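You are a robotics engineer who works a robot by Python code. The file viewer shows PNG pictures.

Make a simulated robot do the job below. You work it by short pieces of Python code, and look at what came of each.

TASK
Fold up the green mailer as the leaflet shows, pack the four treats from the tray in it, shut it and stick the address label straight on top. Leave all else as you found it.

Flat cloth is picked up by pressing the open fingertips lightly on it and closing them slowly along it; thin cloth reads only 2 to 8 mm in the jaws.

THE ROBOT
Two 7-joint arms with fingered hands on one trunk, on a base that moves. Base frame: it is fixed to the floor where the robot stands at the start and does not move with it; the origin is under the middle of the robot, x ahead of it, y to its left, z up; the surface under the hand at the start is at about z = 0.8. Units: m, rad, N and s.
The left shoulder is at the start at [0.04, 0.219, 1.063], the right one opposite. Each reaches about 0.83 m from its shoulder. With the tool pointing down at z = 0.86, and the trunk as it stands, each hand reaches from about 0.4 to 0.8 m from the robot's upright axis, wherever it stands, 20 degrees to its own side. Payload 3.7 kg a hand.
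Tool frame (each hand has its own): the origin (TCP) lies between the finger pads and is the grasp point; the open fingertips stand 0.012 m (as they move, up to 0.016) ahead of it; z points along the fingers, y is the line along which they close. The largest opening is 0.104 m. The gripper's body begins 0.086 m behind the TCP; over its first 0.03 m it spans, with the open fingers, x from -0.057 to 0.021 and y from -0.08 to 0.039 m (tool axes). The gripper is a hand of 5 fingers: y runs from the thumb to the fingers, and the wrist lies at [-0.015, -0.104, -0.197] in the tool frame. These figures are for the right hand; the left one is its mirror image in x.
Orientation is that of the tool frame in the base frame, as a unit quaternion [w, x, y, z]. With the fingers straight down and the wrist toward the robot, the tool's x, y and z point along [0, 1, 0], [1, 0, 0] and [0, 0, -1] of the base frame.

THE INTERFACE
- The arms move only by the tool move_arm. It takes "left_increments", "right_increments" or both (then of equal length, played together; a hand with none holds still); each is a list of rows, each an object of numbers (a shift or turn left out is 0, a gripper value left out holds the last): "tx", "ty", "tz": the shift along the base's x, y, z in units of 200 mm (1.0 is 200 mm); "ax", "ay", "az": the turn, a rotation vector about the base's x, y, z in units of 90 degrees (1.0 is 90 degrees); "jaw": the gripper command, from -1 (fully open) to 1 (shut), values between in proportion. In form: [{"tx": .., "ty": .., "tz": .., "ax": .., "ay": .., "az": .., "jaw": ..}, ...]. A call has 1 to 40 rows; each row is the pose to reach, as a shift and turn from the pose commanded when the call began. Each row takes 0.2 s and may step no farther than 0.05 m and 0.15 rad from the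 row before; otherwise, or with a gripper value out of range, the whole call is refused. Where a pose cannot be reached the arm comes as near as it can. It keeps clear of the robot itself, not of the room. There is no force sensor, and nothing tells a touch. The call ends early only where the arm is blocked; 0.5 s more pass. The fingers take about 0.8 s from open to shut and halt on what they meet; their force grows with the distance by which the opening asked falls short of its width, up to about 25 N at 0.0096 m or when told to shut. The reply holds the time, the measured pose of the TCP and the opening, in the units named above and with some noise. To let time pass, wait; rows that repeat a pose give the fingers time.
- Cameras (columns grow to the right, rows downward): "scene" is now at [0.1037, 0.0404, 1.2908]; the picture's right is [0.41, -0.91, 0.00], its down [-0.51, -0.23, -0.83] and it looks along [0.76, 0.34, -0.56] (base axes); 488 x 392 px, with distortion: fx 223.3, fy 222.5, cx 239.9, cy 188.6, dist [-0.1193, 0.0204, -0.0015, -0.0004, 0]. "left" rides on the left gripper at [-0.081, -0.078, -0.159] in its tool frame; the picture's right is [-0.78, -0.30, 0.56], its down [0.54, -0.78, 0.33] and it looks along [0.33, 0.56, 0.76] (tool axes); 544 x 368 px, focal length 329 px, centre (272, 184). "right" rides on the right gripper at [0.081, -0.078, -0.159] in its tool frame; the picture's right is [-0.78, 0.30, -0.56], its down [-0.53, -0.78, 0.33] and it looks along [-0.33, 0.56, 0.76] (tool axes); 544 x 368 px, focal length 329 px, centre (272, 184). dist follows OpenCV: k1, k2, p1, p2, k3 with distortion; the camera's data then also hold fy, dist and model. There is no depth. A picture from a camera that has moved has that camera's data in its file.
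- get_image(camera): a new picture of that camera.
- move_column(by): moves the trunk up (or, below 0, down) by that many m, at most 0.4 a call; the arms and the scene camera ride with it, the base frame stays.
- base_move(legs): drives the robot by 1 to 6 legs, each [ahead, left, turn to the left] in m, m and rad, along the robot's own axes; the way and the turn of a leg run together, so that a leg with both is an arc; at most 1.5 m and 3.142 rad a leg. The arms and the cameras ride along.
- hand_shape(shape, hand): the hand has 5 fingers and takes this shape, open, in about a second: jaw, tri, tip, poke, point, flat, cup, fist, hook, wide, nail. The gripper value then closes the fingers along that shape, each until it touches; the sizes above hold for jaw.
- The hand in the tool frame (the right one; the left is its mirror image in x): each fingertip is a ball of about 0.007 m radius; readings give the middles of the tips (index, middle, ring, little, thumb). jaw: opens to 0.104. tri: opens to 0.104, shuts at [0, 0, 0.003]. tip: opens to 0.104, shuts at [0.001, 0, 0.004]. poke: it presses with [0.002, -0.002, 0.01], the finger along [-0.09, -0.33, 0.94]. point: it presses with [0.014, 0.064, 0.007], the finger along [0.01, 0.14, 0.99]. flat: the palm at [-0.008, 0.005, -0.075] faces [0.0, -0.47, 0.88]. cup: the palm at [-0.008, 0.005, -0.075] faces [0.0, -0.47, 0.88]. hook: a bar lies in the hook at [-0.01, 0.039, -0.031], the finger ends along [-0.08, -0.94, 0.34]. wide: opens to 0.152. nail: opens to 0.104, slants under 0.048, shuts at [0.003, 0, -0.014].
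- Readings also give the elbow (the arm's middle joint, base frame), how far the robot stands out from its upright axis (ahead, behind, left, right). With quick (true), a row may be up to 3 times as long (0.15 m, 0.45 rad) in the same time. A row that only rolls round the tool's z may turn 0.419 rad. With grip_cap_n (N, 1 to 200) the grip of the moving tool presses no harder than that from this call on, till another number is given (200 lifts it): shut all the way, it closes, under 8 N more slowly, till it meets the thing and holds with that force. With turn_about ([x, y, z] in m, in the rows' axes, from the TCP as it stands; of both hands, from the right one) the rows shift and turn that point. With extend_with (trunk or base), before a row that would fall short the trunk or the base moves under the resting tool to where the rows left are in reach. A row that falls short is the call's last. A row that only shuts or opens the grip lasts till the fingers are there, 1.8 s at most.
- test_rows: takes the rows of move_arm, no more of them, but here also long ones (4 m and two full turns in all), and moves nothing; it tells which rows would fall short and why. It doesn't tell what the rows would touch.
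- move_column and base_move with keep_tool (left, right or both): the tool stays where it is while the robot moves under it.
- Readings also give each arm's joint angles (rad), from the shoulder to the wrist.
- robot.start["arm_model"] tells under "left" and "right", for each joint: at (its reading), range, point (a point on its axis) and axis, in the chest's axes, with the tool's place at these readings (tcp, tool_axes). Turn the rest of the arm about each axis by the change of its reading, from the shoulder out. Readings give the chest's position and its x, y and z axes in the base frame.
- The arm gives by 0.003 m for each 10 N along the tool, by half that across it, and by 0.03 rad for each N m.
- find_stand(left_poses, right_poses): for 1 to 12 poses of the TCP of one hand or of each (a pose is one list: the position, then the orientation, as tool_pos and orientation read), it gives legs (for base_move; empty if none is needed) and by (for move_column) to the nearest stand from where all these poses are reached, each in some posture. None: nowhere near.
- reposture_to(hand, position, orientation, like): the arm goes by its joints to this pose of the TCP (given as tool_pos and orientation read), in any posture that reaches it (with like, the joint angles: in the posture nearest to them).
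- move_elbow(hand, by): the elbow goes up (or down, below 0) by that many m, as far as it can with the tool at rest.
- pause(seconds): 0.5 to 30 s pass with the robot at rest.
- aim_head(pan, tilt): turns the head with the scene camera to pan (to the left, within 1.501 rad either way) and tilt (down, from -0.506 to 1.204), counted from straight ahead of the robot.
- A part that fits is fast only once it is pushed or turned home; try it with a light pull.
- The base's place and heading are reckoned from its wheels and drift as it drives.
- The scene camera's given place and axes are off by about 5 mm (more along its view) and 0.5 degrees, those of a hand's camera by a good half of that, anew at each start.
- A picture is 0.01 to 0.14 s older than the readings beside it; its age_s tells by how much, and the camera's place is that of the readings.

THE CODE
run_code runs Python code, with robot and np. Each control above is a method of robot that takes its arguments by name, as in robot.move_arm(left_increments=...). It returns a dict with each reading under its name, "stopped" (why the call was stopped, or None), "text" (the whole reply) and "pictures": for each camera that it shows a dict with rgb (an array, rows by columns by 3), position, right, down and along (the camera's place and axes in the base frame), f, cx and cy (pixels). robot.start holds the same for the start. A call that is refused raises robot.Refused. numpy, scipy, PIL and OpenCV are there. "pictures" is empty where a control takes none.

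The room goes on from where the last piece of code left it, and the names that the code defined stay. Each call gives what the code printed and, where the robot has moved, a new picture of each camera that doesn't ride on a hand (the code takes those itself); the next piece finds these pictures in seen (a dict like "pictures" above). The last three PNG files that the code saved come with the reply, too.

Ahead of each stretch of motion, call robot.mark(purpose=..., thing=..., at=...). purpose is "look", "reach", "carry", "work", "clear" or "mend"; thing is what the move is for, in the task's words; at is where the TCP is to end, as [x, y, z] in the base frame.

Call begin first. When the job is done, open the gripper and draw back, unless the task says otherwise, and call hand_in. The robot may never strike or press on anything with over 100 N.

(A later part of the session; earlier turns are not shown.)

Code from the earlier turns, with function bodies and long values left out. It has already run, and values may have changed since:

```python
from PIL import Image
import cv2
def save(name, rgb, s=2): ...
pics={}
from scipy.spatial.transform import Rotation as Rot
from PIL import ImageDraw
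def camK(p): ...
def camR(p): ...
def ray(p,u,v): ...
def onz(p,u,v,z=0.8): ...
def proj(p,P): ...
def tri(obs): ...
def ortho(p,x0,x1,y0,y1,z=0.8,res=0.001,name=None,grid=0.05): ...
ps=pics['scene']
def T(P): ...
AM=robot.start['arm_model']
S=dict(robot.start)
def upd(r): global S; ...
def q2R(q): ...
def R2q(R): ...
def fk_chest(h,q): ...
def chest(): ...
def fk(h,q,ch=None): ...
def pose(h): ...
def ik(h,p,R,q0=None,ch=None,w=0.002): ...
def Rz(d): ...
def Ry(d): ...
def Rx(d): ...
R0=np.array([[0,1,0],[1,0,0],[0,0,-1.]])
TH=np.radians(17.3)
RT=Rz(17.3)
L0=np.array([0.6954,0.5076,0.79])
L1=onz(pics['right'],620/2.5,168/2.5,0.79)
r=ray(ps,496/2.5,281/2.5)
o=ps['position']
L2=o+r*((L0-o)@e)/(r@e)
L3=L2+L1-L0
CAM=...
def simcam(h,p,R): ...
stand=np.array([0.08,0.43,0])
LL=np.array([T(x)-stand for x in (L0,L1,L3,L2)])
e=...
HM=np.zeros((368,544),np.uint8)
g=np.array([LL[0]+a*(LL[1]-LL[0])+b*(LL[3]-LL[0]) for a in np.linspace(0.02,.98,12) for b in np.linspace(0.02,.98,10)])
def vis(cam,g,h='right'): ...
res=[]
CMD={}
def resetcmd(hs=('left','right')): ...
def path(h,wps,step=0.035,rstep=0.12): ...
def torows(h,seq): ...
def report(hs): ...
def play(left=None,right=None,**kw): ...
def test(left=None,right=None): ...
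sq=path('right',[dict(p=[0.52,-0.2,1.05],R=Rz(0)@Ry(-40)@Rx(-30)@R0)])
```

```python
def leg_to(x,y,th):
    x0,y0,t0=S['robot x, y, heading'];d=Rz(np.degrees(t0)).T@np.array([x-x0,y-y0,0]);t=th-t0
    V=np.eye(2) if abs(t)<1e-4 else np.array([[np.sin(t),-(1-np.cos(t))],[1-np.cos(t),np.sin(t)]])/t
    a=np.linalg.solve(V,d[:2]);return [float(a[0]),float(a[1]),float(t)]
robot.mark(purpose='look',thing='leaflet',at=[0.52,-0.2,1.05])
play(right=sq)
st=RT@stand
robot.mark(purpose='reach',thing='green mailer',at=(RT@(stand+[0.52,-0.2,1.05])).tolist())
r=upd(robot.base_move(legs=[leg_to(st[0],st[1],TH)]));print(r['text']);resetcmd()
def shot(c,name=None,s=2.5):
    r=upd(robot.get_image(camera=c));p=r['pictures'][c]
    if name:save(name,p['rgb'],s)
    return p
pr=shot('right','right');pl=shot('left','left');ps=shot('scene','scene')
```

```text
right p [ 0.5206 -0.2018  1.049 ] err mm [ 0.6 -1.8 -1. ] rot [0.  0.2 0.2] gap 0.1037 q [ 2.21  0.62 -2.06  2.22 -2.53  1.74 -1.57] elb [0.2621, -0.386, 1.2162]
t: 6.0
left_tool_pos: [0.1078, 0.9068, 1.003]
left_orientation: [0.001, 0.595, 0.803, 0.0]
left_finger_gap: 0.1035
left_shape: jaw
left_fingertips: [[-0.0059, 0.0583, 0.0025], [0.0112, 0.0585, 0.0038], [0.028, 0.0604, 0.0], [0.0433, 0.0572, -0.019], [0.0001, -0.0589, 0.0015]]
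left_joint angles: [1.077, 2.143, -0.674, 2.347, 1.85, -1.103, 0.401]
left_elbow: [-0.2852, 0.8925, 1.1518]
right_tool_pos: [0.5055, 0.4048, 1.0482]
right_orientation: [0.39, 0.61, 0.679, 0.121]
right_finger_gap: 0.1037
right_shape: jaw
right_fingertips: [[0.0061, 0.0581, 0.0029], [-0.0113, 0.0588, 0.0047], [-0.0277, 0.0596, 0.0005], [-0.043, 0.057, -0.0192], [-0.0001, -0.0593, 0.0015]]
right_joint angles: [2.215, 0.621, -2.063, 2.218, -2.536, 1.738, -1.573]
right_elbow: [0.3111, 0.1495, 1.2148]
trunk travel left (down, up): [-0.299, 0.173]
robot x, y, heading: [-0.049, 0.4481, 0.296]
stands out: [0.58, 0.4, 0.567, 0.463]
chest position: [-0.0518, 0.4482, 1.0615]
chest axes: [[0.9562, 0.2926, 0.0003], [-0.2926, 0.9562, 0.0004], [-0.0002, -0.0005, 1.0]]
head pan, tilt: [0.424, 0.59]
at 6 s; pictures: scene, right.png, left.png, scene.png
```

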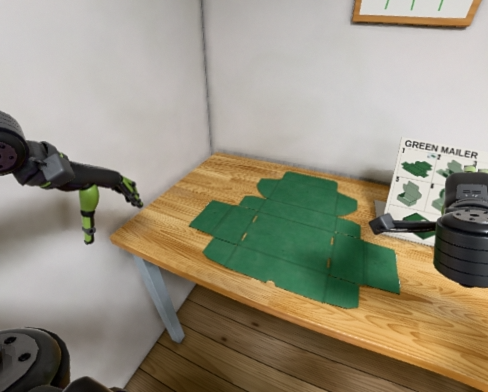

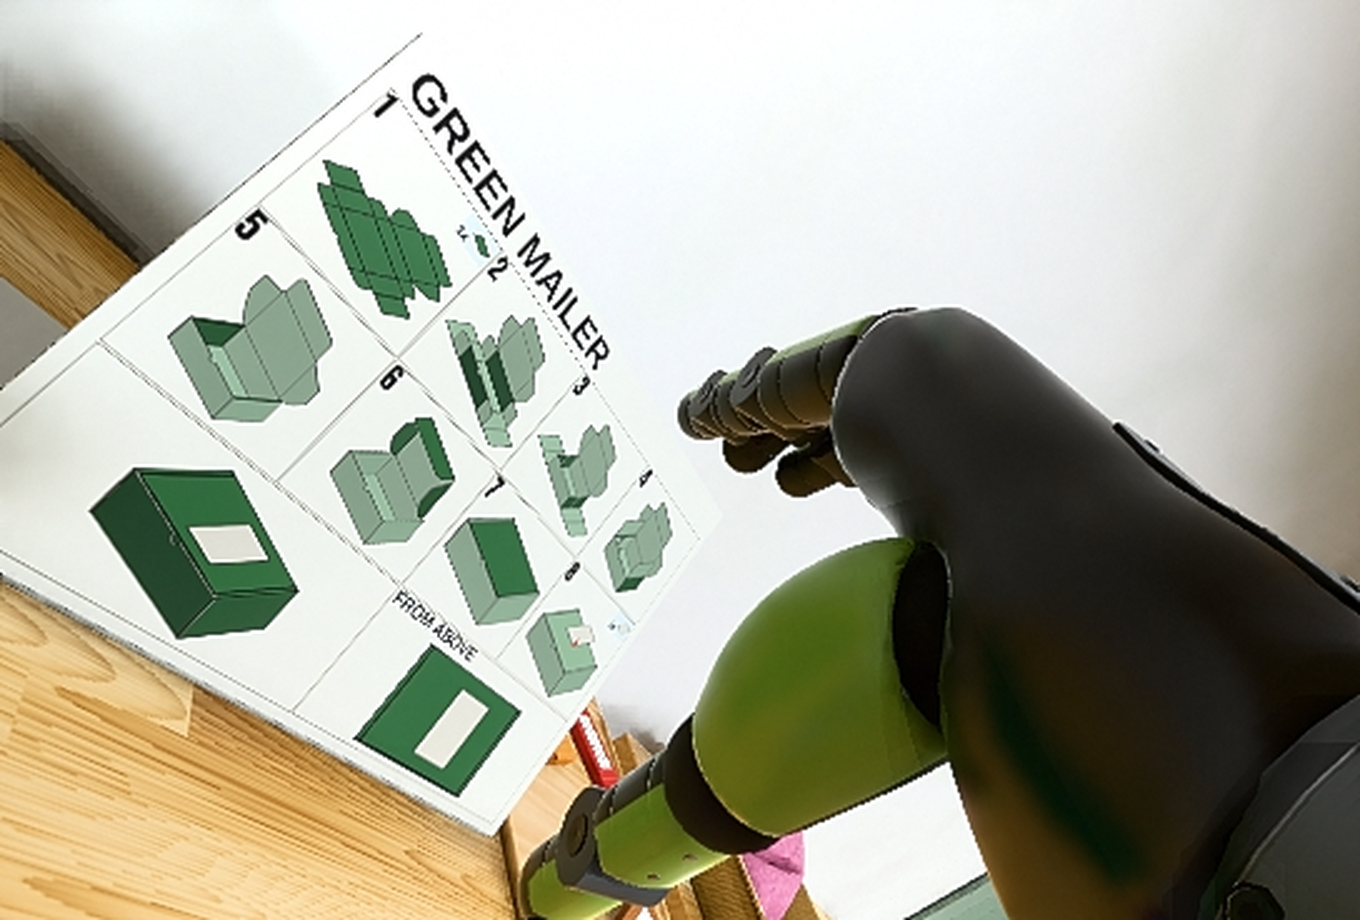

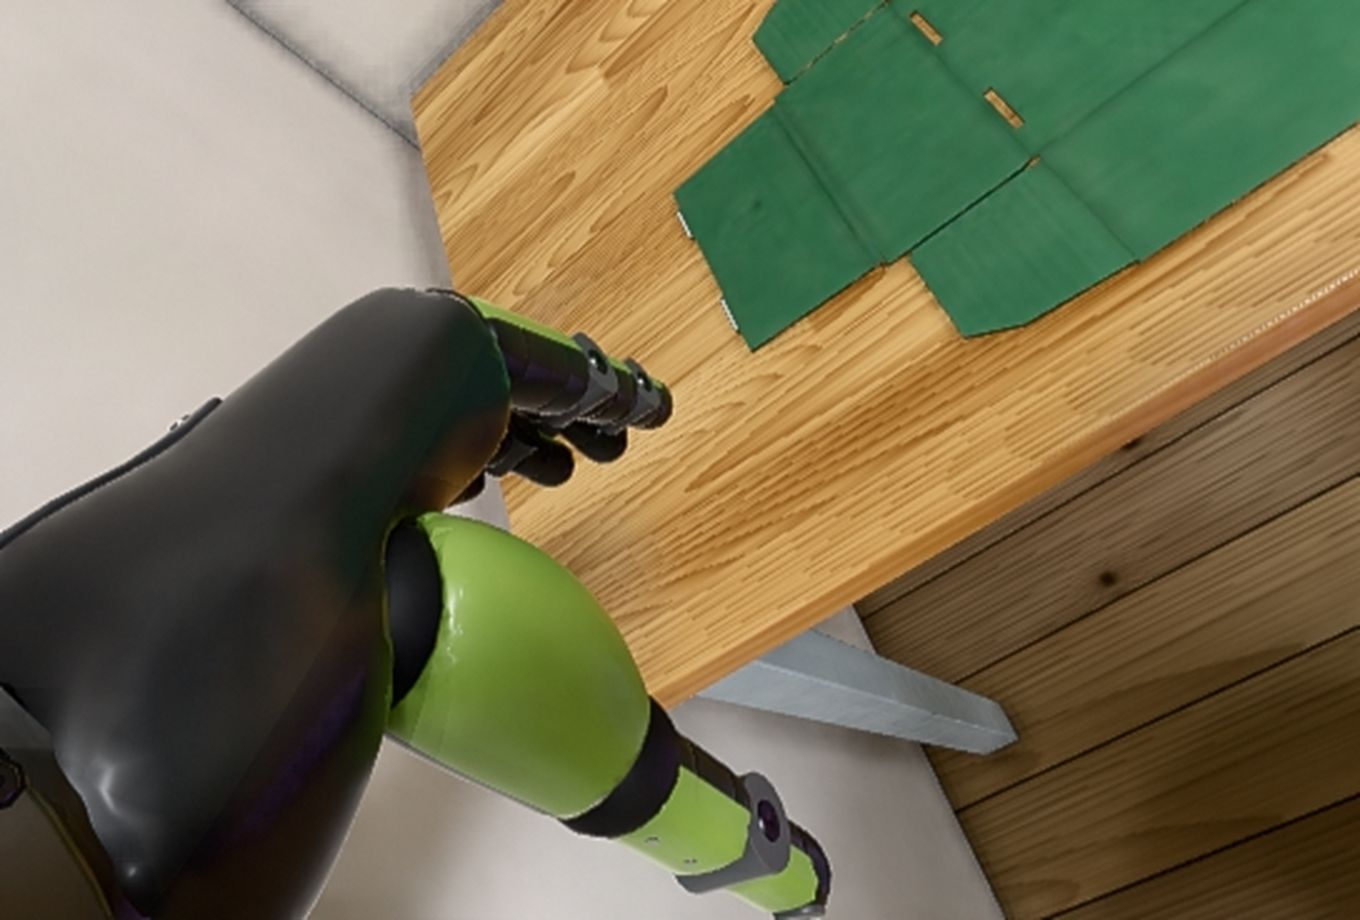

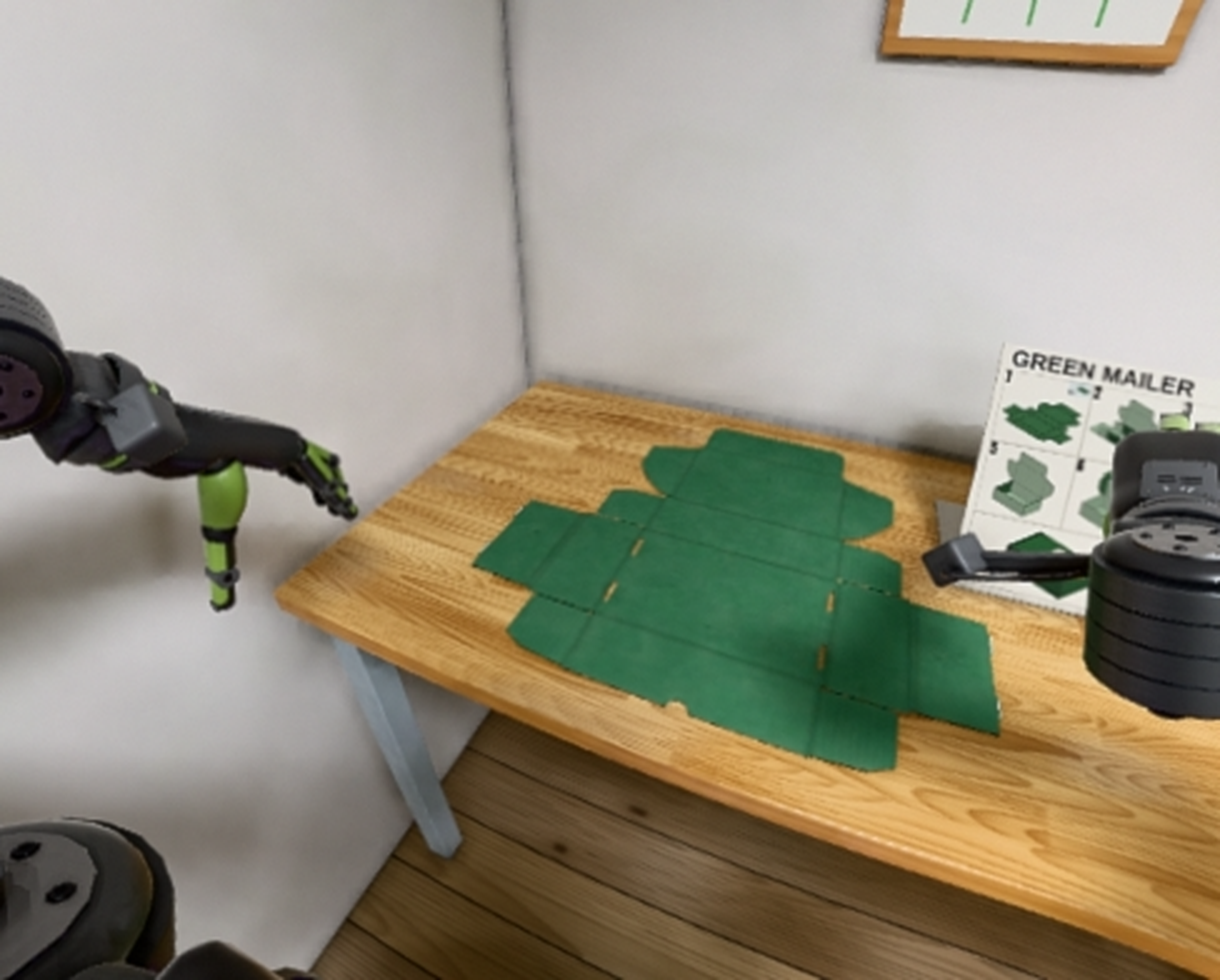

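```python
def avgshot(c,n=6):
    P=[shot(c) for _ in range(n)];p=dict(P[0]);p['rgb']=np.mean([x['rgb'].astype(float) for x in P],0).astype(np.uint8)
    for k in('position','right','down','along'):p[k]=np.mean([x[k] for x in P],0)
    return p
pr=avgshot('right');ps=avgshot('scene');pl=avgshot('left');pr1,ps1,pl1=pr,ps,pl
src=np.float32([[392,88],[697,535],[485,818],[-110,486]])/2.5
src=np.float32([[392,88],[697,535],[565,730],[101,342]])/2.5-0.3
Hh=cv2.getPerspectiveTransform(src,np.float32([[30,100],[1630,100],[1630,860],[30,860]]))
im=cv2.warpPerspective(pr['rgb'],Hh,(1660,1260),flags=cv2.INTER_CUBIC);Image.fromarray(im).save('leaf.png')
def orthoF(p,O,Rm,x0,x1,y0,y1,z,res=0.001,name=None,grid=0.05):
    q=dict(p);q['position']=Rm.T@(p['position']-O)
    for k in('right','down','along'):q[k]=Rm.T@p[k]
    return ortho(q,x0,x1,y0,y1,z,res,name,grid)
orthoF(ps,np.zeros(3),RT,0.42,1.15,0.15,0.92,0.792,0.0006,'o1')
orthoF(pl,np.zeros(3),RT,0.42,0.85,0.4,0.92,0.792,0.0004,'o2')
```

```text
at 6 s; pictures: leaf.png, o1.png, o2.png
```

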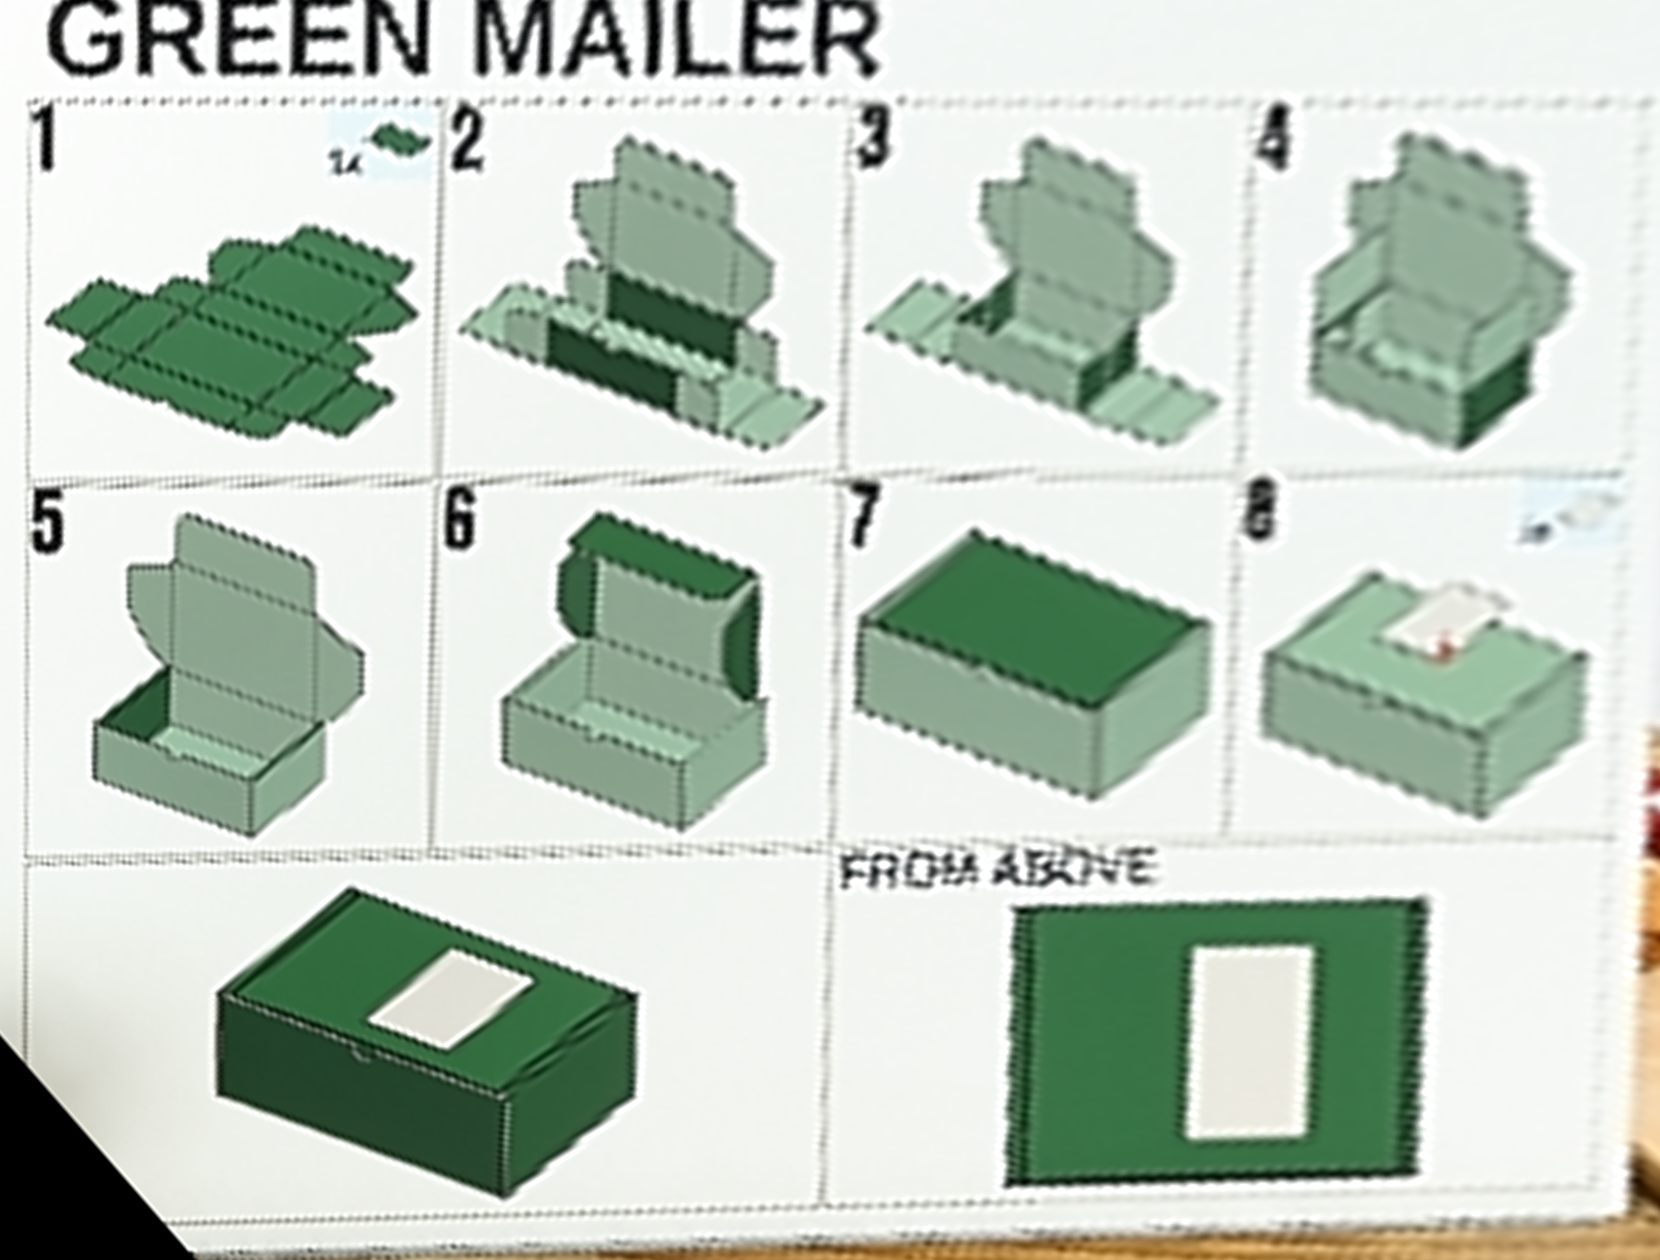

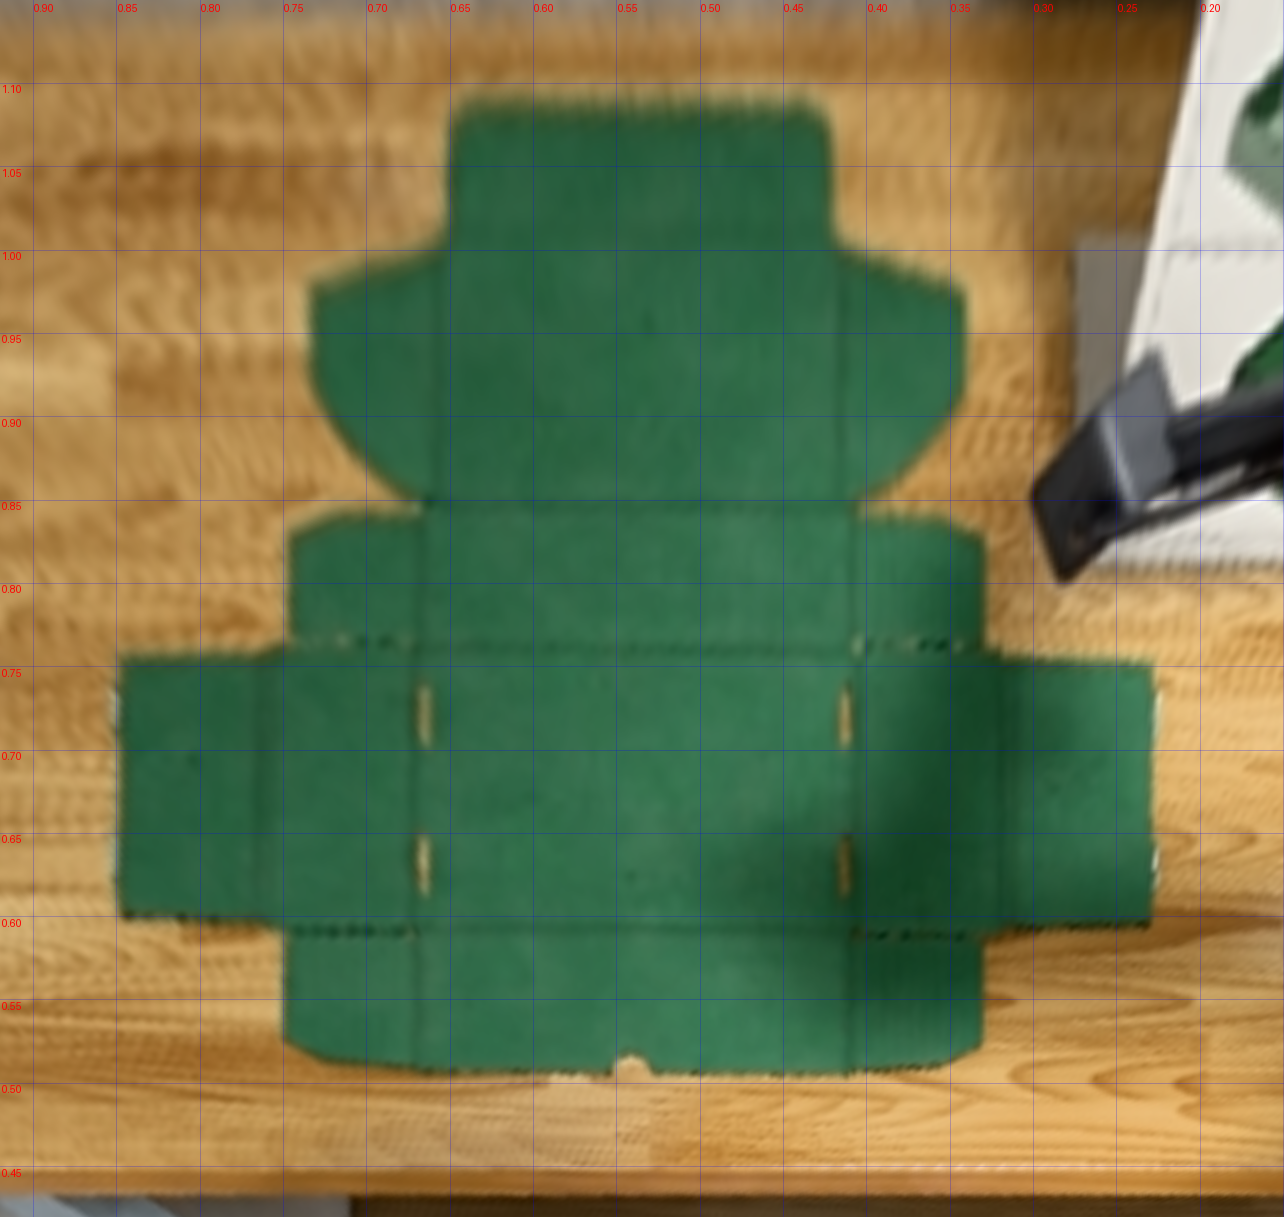

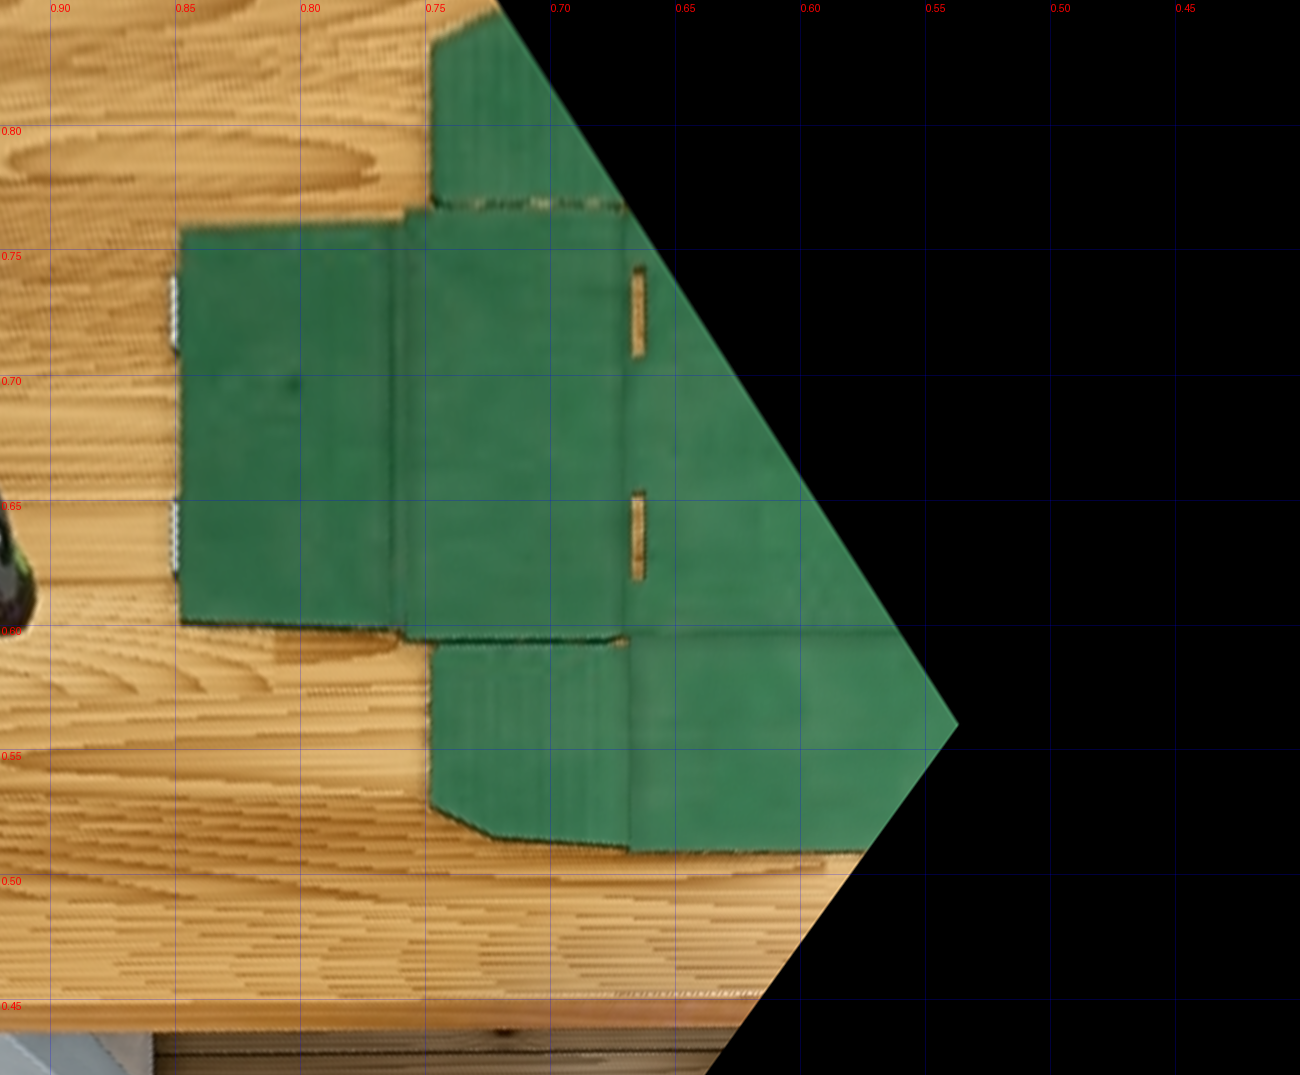

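```python
robot.mark(purpose='reach',thing='green mailer',at=[0.1078,0.9068,1.12])
r=upd(robot.move_column(by=0.12))
r=upd(robot.aim_head(pan=0.15,tilt=0.8))
r=upd(robot.hand_shape(shape='nail',hand='left'));print(r['text']);resetcmd()
pl=avgshot('left');save('left',pl['rgb'],2.5)
ps=avgshot('scene');save('scene',ps['rgb'],2.5)
```

```text
t: 10.2
left_tool_pos: [0.1063, 0.9092, 1.1216]
left_orientation: [0.001, 0.595, 0.803, -0.001]
left_finger_gap: 0.0979
left_shape: nail
left_fingertips: [[0.0002, 0.0582, 0.0025], [0.0081, -0.0029, -0.045], [0.0252, -0.0075, -0.0531], [0.0357, -0.0086, -0.0557], [0.0001, -0.0589, 0.0015]]
left_joint angles: [1.079, 2.143, -0.675, 2.346, 1.852, -1.103, 0.398]
left_elbow: [-0.2889, 0.889, 1.2694]
right_tool_pos: [0.5048, 0.4075, 1.1673]
right_orientation: [0.391, 0.61, 0.678, 0.12]
right_finger_gap: 0.1037
right_shape: jaw
right_fingertips: [[0.0061, 0.0581, 0.0029], [-0.0113, 0.0588, 0.0047], [-0.0277, 0.0596, 0.0005], [-0.043, 0.057, -0.0192], [-0.0001, -0.0593, 0.0015]]
right_joint angles: [2.218, 0.62, -2.063, 2.217, -2.534, 1.738, -1.573]
right_elbow: [0.3121, 0.1543, 1.3384]
trunk travel left (down, up): [-0.419, 0.053]
robot x, y, heading: [-0.049, 0.4482, 0.296]
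stands out: [0.581, 0.332, 0.568, 0.461]
chest position: [-0.0526, 0.451, 1.18]
chest axes: [[0.9562, 0.2927, -0.0005], [-0.2927, 0.9562, -0.001], [0.0002, 0.0011, 1.0]]
head pan, tilt: [0.152, 0.799]
at 11 s; pictures: scene, left.png, scene.png
```

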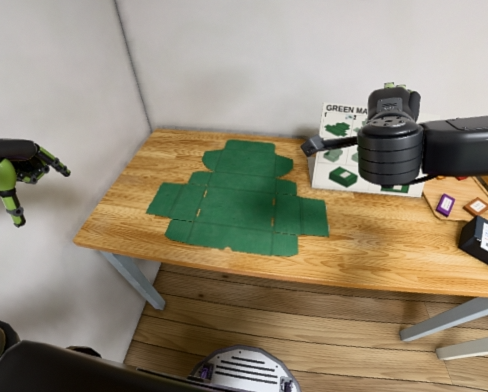

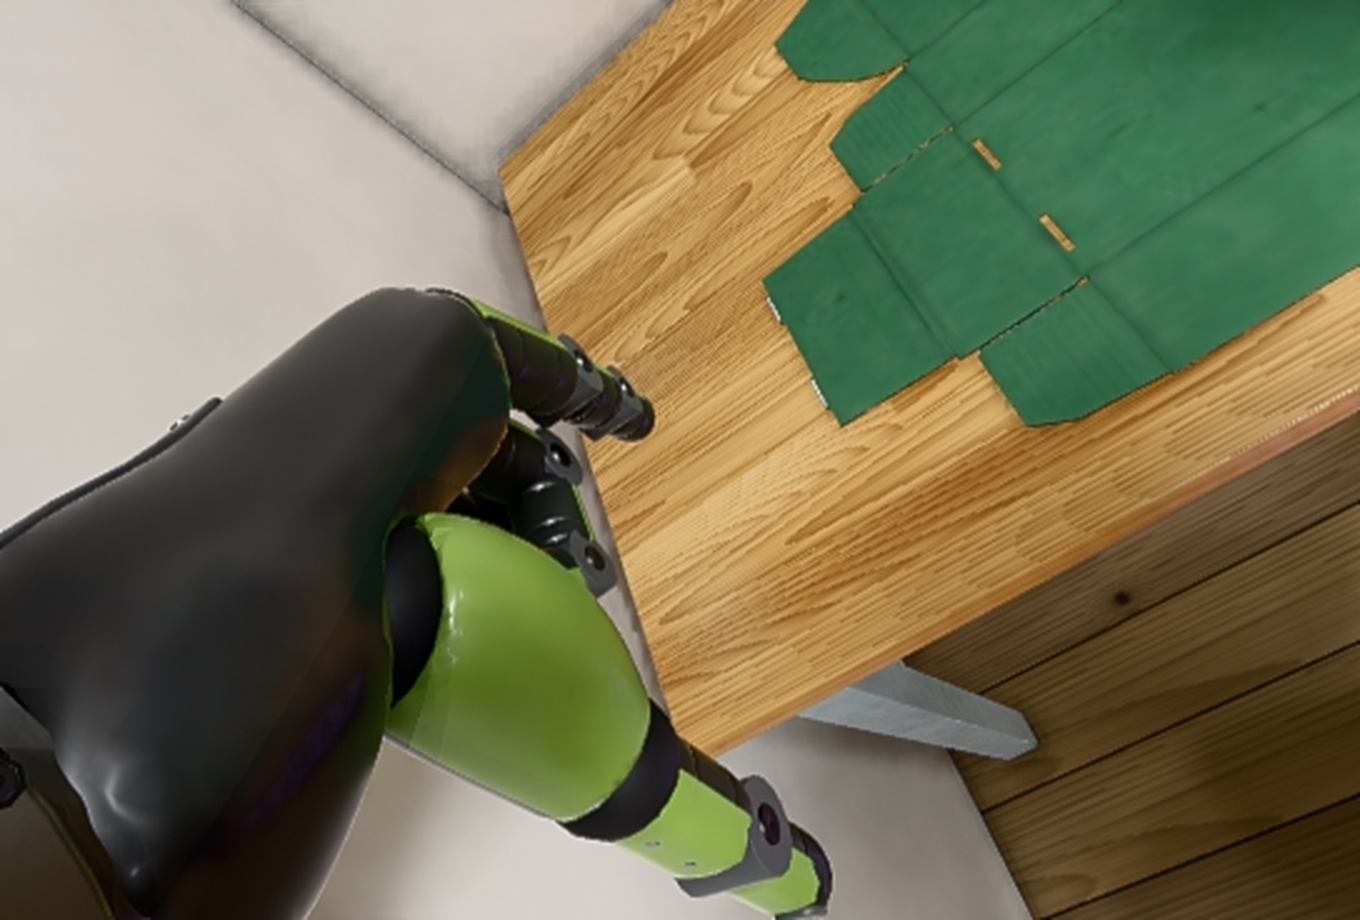

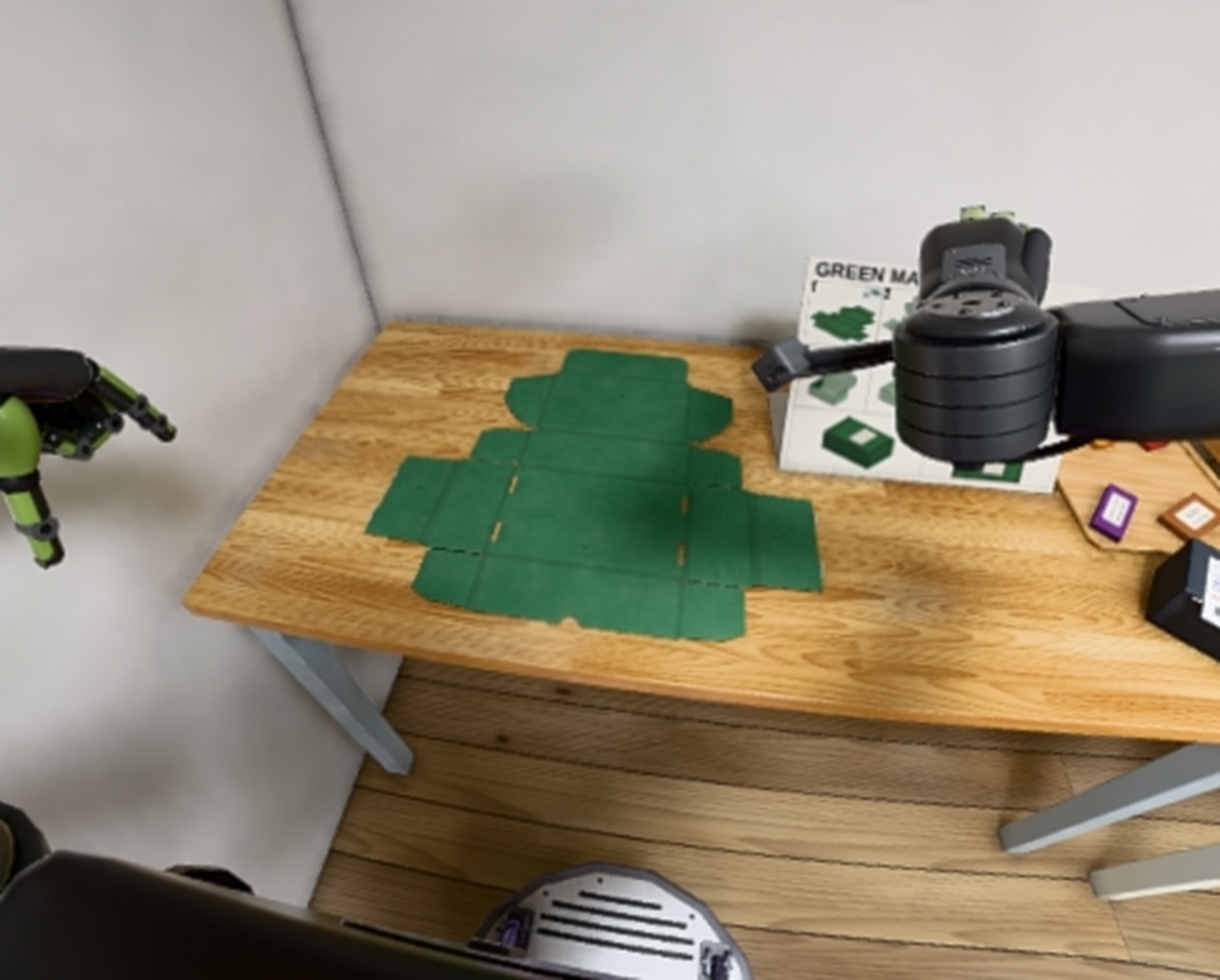

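```python
pl2,ps2=pl,ps
def crop(p,u0,v0,u1,v1,name,s=None,ticks=20):
    s=s or min(1400/(u1-u0),1000/(v1-v0))
    im=Image.fromarray(p['rgb'][v0:v1,u0:u1]).resize((int((u1-u0)*s),int((v1-v0)*s)),Image.BICUBIC);D=ImageDraw.Draw(im)
    for u in range((u0//ticks+1)*ticks,u1,ticks):D.line([((u-u0+.5)*s,0),((u-u0+.5)*s,8)],fill='red');D.text(((u-u0+.5)*s,9),str(u),fill='red')
    for v in range((v0//ticks+1)*ticks,v1,ticks):D.line([(0,(v-v0+.5)*s),(8,(v-v0+.5)*s)],fill='red');D.text((9,(v-v0+.5)*s),str(v),fill='red')
    if name:im.save(name+'.png')
    return im
def blob(p,u,v,r=5):
    u,v=int(round(u)),int(round(v));a=p['rgb'][v-r:v+r+1,u-r:u+r+1].astype(float);w=np.clip(a[...,0]-np.median(a[...,0])-15,0,None)
    yy,xx=np.mgrid[v-r:v+r+1,u-r:u+r+1];return (xx*w).sum()/w.sum(),(yy*w).sum()/w.sum()
for uv in [(0.635,0.665),(0.725,0.665),(0.632,0.413),(0.722,0.413)]:
    P=RT@[uv[0],uv[1],0.792];obs=[]
    for p,r_ in((ps1,7),(ps2,6),(pl1,12),(pl2,10)):
        u,v=proj(p,P)
        if 12<u<530 and 9<v<355:
            u,v=blob(p,u,v,min(r_,int(v)));u,v=blob(p,u,v,min(r_,int(v)));obs.append((p,u,v))
    X,e=tri(obs);print(T(X),e,[T(onz(p,u,v,0.792))[:2] for p,u,v in obs])
a=crop(pl,200,120,350,368,'a',ticks=20)
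crop(ps,0,130,90,240,'b')
```

```text
[0.6287 0.6651 0.796 ] [array([-0.2, -0.1]), array([ 0.1, -0.6]), array([2. , 0.9]), array([-0.6,  0. ])] [array([0.6321, 0.6659]), array([0.6292, 0.6661]), array([0.6357, 0.6651]), array([0.6308, 0.6636])]
[0.7181 0.6647 0.7945] [array([-0.1, -0.1]), array([ 0. , -0.3]), array([1.3, 0.3]), array([-0.5,  0.2])] [array([0.7203, 0.6652]), array([0.7188, 0.6652]), array([0.7233, 0.6651]), array([0.7199, 0.6635])]
[0.5967 0.4185 0.8292] [array([0.2, 0.2]), array([-0.2, -0.1])] [array([0.6301, 0.4141]), array([0.6235, 0.4154])]
[0.7039 0.4157 0.8056] [array([-0.1, -0.1]), array([0.1, 0.1])] [array([0.7182, 0.4135]), array([0.7161, 0.415 ])]
at 11 s; pictures: a.png, b.png
```

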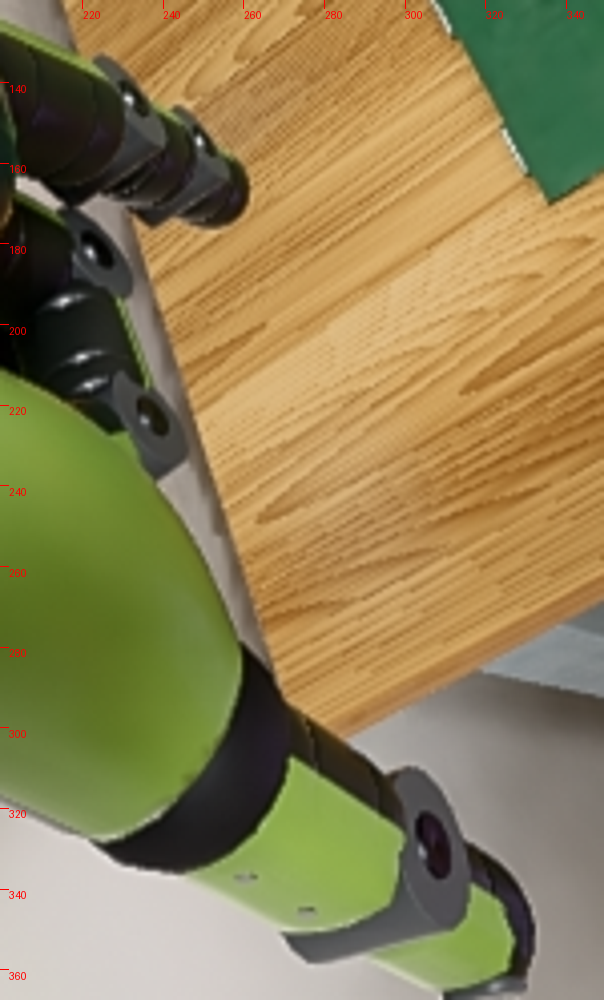

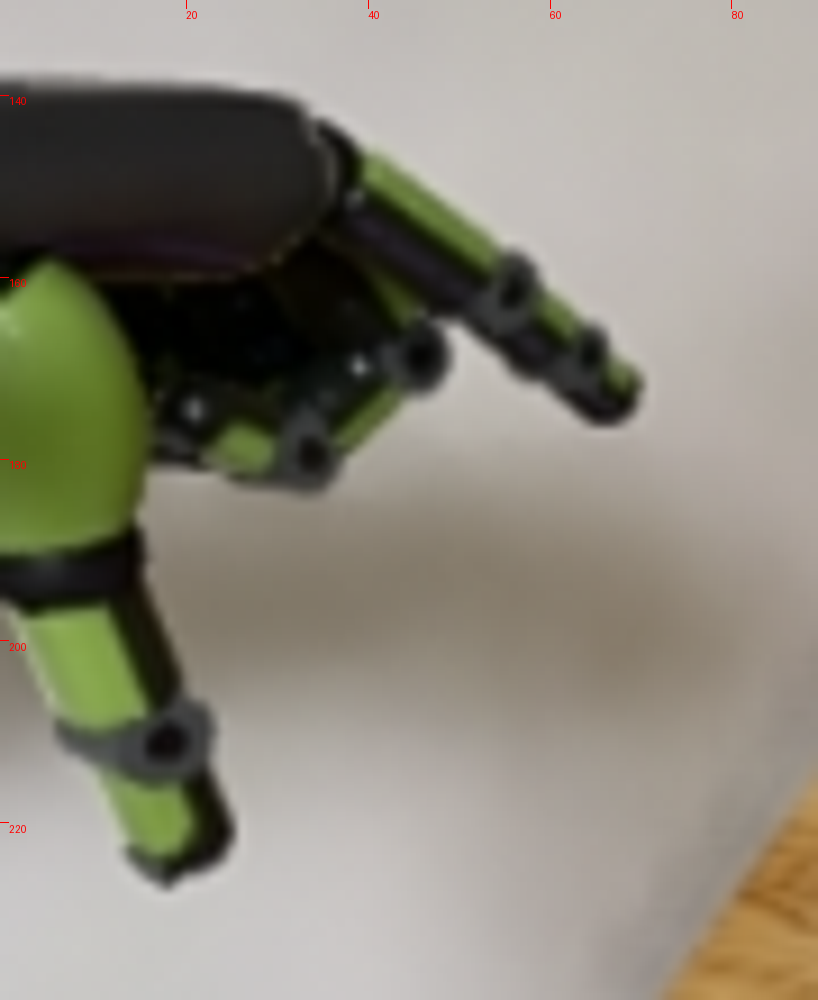

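```python
def P(u,v,z): return RT@np.array([u,v,z],float)
def O(yaw=0,pitch=0,roll=0): return RT@Rz(yaw)@Ry(-pitch)@Rx(roll)@R0
def J(gap): return 1-2*gap/0.104
def tips(h):
    p,R=pose(h);return (np.array(S[h+'_fingertips'])@R.T+p)@RT
def report(hs):
    for h in hs:
        p,R=pose(h);print(h,'T',T(p),'err mm',np.round(T(p-CMD[h]['p'])*1000,1),'rot',np.round(np.degrees(T(Rot.from_matrix(R@CMD[h]['R'].T).as_rotvec())),1),'gap',S[h+'_finger_gap'],'q',np.round(S[h+'_joint angles'],2),'elb',np.round(T(S[h+'_elbow']),2))
        t=tips(h);print('    index',t[0],'thumb',t[4],'tool',S[h+'_fingertips'][0],S[h+'_fingertips'][4])
def ikpath(h,seq,every=3):
    q=np.array(S[h+'_joint angles']);worst=0
    for i,(p,R,j) in enumerate(seq):
        q,e=ik(h,p,R,q);worst=max(worst,e)
        if i%every==0 or i==len(seq)-1:print(i,np.round(T(p),3),'e %.4f'%e,np.round(q,2),np.round(T(fk(h,q)[2][3]),2))
    return worst
sr=path('right',[dict(p=P(0.68,0.38,0.93),R=O(45,5)),dict(p=P(0.715,0.43,0.835),R=O(55,0),j=J(0.08))])
sl=path('left',[dict(p=P(0.47,0.66,0.95),R=O(0,20),j=J(0.07),n=11),dict(p=P(0.505,0.585,0.84),R=O(-5,30),j=J(0.04),n=7)])
test(left=sl,right=sr);ikpath('right',sr);ikpath('left',sl)
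```

```text
left hand would fall short: row 3, 4, 5, 6, 7, 8, 9, 10, 11, 12, 13, 14, 15, 16, 17, 18 (row 3: joint 4 at its end (1 is at the shoulder); short by 0.009 m and 0.017 rad; another posture of the arm reaches the last pose; with extend_with the robot looks for a place from which the rows are in reach)
right hand would fall short: row 12, 13, 14, 15, 16, 17, 18 (row 12: joint 7 at its end (1 is at the shoulder); short by 0.027 m and 0.052 rad; another posture of the arm reaches the last pose; with extend_with the robot looks for a place from which the rows are in reach)
left fingertips at the last pose, as now bent (base frame): [[0.359, 0.718, 0.869], [0.28, 0.71, 0.881], [0.27, 0.725, 0.886], [0.263, 0.734, 0.89], [0.259, 0.696, 0.81]]
right fingertips at the last pose, as now bent (base frame): [[0.567, 0.68, 0.834], [0.583, 0.676, 0.833], [0.599, 0.67, 0.837], [0.613, 0.664, 0.856], [0.5
0 [0.61  0.252 1.146] e 0.0000 [ 2.18  0.63 -2.06  2.21 -2.54  1.63 -1.6 ] [0.35 0.05 1.33]
3 [0.631 0.29  1.081] e 0.0000 [ 2.08  0.68 -2.07  2.11 -2.51  1.25 -1.73] [0.35 0.04 1.3 ]
6 [0.652 0.329 1.016] e 0.0000 [ 1.97  0.65 -2.09  1.91 -2.36  0.82 -1.96] [0.37 0.05 1.27]
9 [0.673 0.367 0.952] e 0.0001 [ 1.85  0.52 -2.13  1.57 -1.78  0.45 -2.6 ] [0.4  0.08 1.25]
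12 [0.697 0.405 0.882] e 0.0189 [ 1.63  0.37 -2.06  1.3  -1.57  0.44 -2.95] [0.42 0.13 1.19]
14 [0.715 0.43  0.835] e 0.0371 [ 1.57  0.22 -2.16  1.15 -1.57  0.35 -2.95] [0.44 0.17 1.17]
0 [0.381 0.82  1.106] e 0.0000 [ 1.06  2.12 -0.71  2.41  1.75 -1.03  0.49] [-0.    0.94  1.27]
3 [0.408 0.772 1.059] e 0.0227 [ 1.16  1.87 -0.89  2.46  1.45 -1.06  0.73] [0.06 0.97 1.22]
6 [0.434 0.724 1.012] e 0.0428 [ 1.59  1.61 -1.51  2.46  1.1  -1.09  0.95] [0.13 0.98 1.18]
9 [0.461 0.676 0.966] e 0.0454 [ 1.75  1.33 -2.    2.46  0.56 -1.07  1.43] [0.22 0.97 1.19]
12 [0.48  0.639 0.919] e 0.0221 [ 1.57  1.04 -2.21  2.46 -0.03 -1.32  1.88] [0.3  0.93 1.17]
15 [0.495 0.606 0.871] e 0.0000 [ 1.4   0.87 -2.24  2.38 -0.26 -1.46  1.99] [0.34 0.89 1.13]
17 [0.505 0.585 0.84 ] e 0.0000 [ 1.3   0.76 -2.25  2.26 -0.37 -1.49  2.05] [0.36 0.87 1.1 ]
at 13 s; pictures: scene
```

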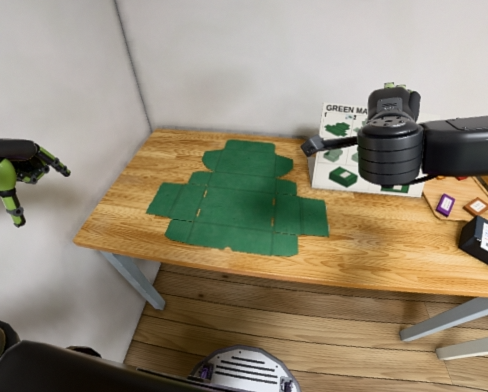

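```python
_A={h:np.array(AM[h]['axis'])/np.linalg.norm(AM[h]['axis'],axis=1)[:,None] for h in AM};_Pn={h:np.array(AM[h]['point']) for h in AM}
_K={h:[np.array([[0,-a[2],a[1]],[a[2],0,-a[0]],[-a[1],a[0],0]]) for a in _A[h]] for h in AM};_K2={h:[k@k for k in _K[h]] for h in AM}
RG=np.array(AM['left']['range']);I3=np.eye(3)
def fkj(h,q,ch=None):
    c,C=ch or chest();m=AM[h];R=C.copy();t=c.copy();pts=np.zeros((7,3));ax=np.zeros((7,3))
    for i in range(7):
        p=_Pn[h][i];pts[i]=R@p+t;ax[i]=R@_A[h][i];d=q[i]-m['at'][i]
        Ri=I3+np.sin(d)*_K[h][i]+(1-np.cos(d))*_K2[h][i];t=R@(p-Ri@p)+t;R=R@Ri
    p=R@np.array(m['tcp'])+t
    return p,R@np.array(m['tool_axes']).T,pts,np.vstack([np.cross(ax,p-pts).T,0.2*ax.T])
def ik(h,p,R,q0=None,ch=None,it=40,mg=0.05,push=0.02):
    q=np.array(S[h+'_joint angles'] if q0 is None else q0,float);lo=RG[:,0]+mg;hi=RG[:,1]-mg;ch=ch or chest()
    for k in range(it):
        pp,RR,_,Jm=fkj(h,q,ch);e=np.r_[p-pp,0.2*cv2.Rodrigues(R@RR.T)[0].ravel()]
        if np.linalg.norm(e)<1e-4 and k>2:break
        free=np.ones(7)
        for _ in range(3):
            Jf=Jm*free;Jp=Jf.T@np.linalg.inv(Jf@Jf.T+1e-4*np.eye(6));dq=Jp@e
            g=push*(np.exp(-(q-lo)/0.2)-np.exp(-(hi-q)/0.2))*free*(k<3)*3
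            dq+=g-Jp@(Jf@g)
            bad=((q<=lo+1e-6)&(dq<0))|((q>=hi-1e-6)&(dq>0))
            if not (bad&(free>0)).any():break
            free[bad]=0
        n=np.abs(dq).max();q=np.clip(q+dq*min(1,0.3/max(n,1e-9)),lo,hi)
    return q,np.linalg.norm(e)
rng=np.random.default_rng(0)
def allik(h,p,R,n=30,ch=None):
    out=[]
    for _ in range(n):
        q0=RG[:,0]+(RG[:,1]-RG[:,0])*rng.random(7);q0[:4]=[rng.uniform(0.3,2),rng.uniform(0,1.6),rng.uniform(-2,0.5),rng.uniform(.8,2.2)]
        q,e=ik(h,p,R,q0,ch,it=60)
        if e<1e-3:out.append((min((q-RG[:,0]).min(),(RG[:,1]-q).min()),q))
    return out
def showik(h,p,R,ch=None,n=30):
    o=allik(h,p,R,n,ch)
    for sg in(1,-1):
        b=[x for x in o if np.sign(x[1][5])==sg]
        if b:
            m,q=max(b,key=lambda x:x[0]);print('   ',h,'j6%+d'%sg,len(b),'margin %.2f'%m,np.round(q,2),'elb',np.round(T(fkj(h,q,ch)[2][3]),2))
for h,s in(('right',-1),('left',1)):
  for uvz,ypr in [((0.68,0.539+s*.13,0.81),(0,0)),((0.68,0.539+s*.13,0.81),(-s*45,0)),((0.68,0.539+s*.13,0.81),(-s*90,0)),((0.68,0.539+s*.13,0.81),(-s*90,40)),((0.55,0.539+s*.05,0.83),(0,40)),((0.68,0.539+s*.05,0.87),(0,-10))]:
    print(h,uvz,ypr);showik(h,P(*uvz),O(*ypr))
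```

```text
right (0.68, 0.40900000000000003, 0.81) (0, 0)
    right j6+1 8 margin 0.51 [ 1.49  0.2  -2.05  1.28 -2.25  0.88 -1.63] elb [0.44 0.18 1.15]
    right j6-1 15 margin 0.67 [ 1.21  0.27 -1.58  1.28  0.64 -1.09  1.25] elb [0.41 0.16 1.07]
right (0.68, 0.40900000000000003, 0.81) (45, 0)
    right j6+1 4 margin 0.13 [ 0.81  0.16 -0.69  1.16 -2.39  1.12  2.87] elb [0.36 0.18 0.97]
    right j6-1 15 margin 0.76 [ 1.17  0.36 -1.46  1.16  1.23 -0.75  0.03] elb [0.4  0.13 1.06]
right (0.68, 0.40900000000000003, 0.81) (90, 0)
    right j6+1 11 margin 0.42 [ 1.18  0.06 -1.11  0.46 -1.48  1.22  1.75] elb [0.42 0.22 1.07]
    right j6-1 5 margin 0.42 [ 1.19  0.06 -1.15  0.46  1.7  -1.22 -1.39] elb [0.42 0.22 1.07]
right (0.68, 0.40900000000000003, 0.81) (90, 40)
right (0.55, 0.48900000000000005, 0.83) (0, 40)
    right j6+1 9 margin 0.53 [ 0.48  0.17 -1.34  1.73  2.33  1.39 -1.72] elb [0.27 0.19 0.9 ]
    right j6-1 9 margin 0.57 [ 0.49  0.17 -1.35  1.73 -0.81 -1.39  1.43] elb [0.27 0.19 0.9 ]
right (0.68, 0.48900000000000005, 0.87) (0, -10)
    right j6+1 12 margin 0.40 [ 1.33 -0.   -1.48  0.98 -2.23  1.26 -2.09] elb [0.43 0.24 1.11]
    right j6-1 11 margin 0.40 [ 1.4  -0.   -1.63  0.98  1.04 -1.19  1.1 ] elb [0.44 0.24 1.13]
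left (0.68, 0.669, 0.81) (0, 0)
    left j6+1 7 margin 0.56 [ 1.44  0.7  -1.95  1.45 -2.31  0.73 -1.92] elb [0.38 0.85 1.14]
    left j6-1 13 margin 1.05 [ 1.17  0.74 -1.51  1.45  0.75 -0.89  1.  ] elb [0.35 0.86 1.08]
left (0.68, 0.669, 0.81) (-45, 0)
    left j6+1 15 margin 0.54 [ 0.67  0.33 -0.19  1.18 -2.32  1.32  2.41] elb [0.33 0.76 0.96]
    left j6-1 8 margin 1.13 [ 1.09  0.73 -1.3   1.18  1.56 -0.78 -0.49] elb [0.35 0.86 1.07]
left (0.68, 0.669, 0.81) (-90, 0)
    left j6+1 9 margin 0.36 [ 1.16  0.34 -0.91  0.4  -1.53  1.44  1.45] elb [0.41 0.75 1.07]
    left j6-1 9 margin 0.36 [ 1.23  0.37 -1.32  0.39  2.   -1.36 -1.71] elb [0.41 0.76 1.08]
left (0.68, 0.669, 0.81) (-90, 40)
left (0.55, 0.5890000000000001, 0.83) (0, 40)
    left j6+1 5 margin 0.46 [ 0.4   0.77 -1.22  2.06  2.4   1.18 -1.55] elb [0.23 0.87 0.96]
    left j6-1 10 margin 0.46 [ 0.56  0.79 -1.42  2.06 -0.71 -1.27  1.7 ] elb [0.25 0.88 0.98]
left (0.68, 0.5890000000000001, 0.87) (0, -10)
    left j6+1 8 margin 0.69 [ 1.55  0.51 -1.87  1.36 -1.94  0.98 -2.11] elb [0.41 0.8  1.17]
    left j6-1 14 margin 0.74 [ 1.2   0.51 -1.28  1.36  0.89 -1.27  0.85] elb [0.39 0.8  1.08]
at 13 s; pictures: none, as the robot has not moved
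```

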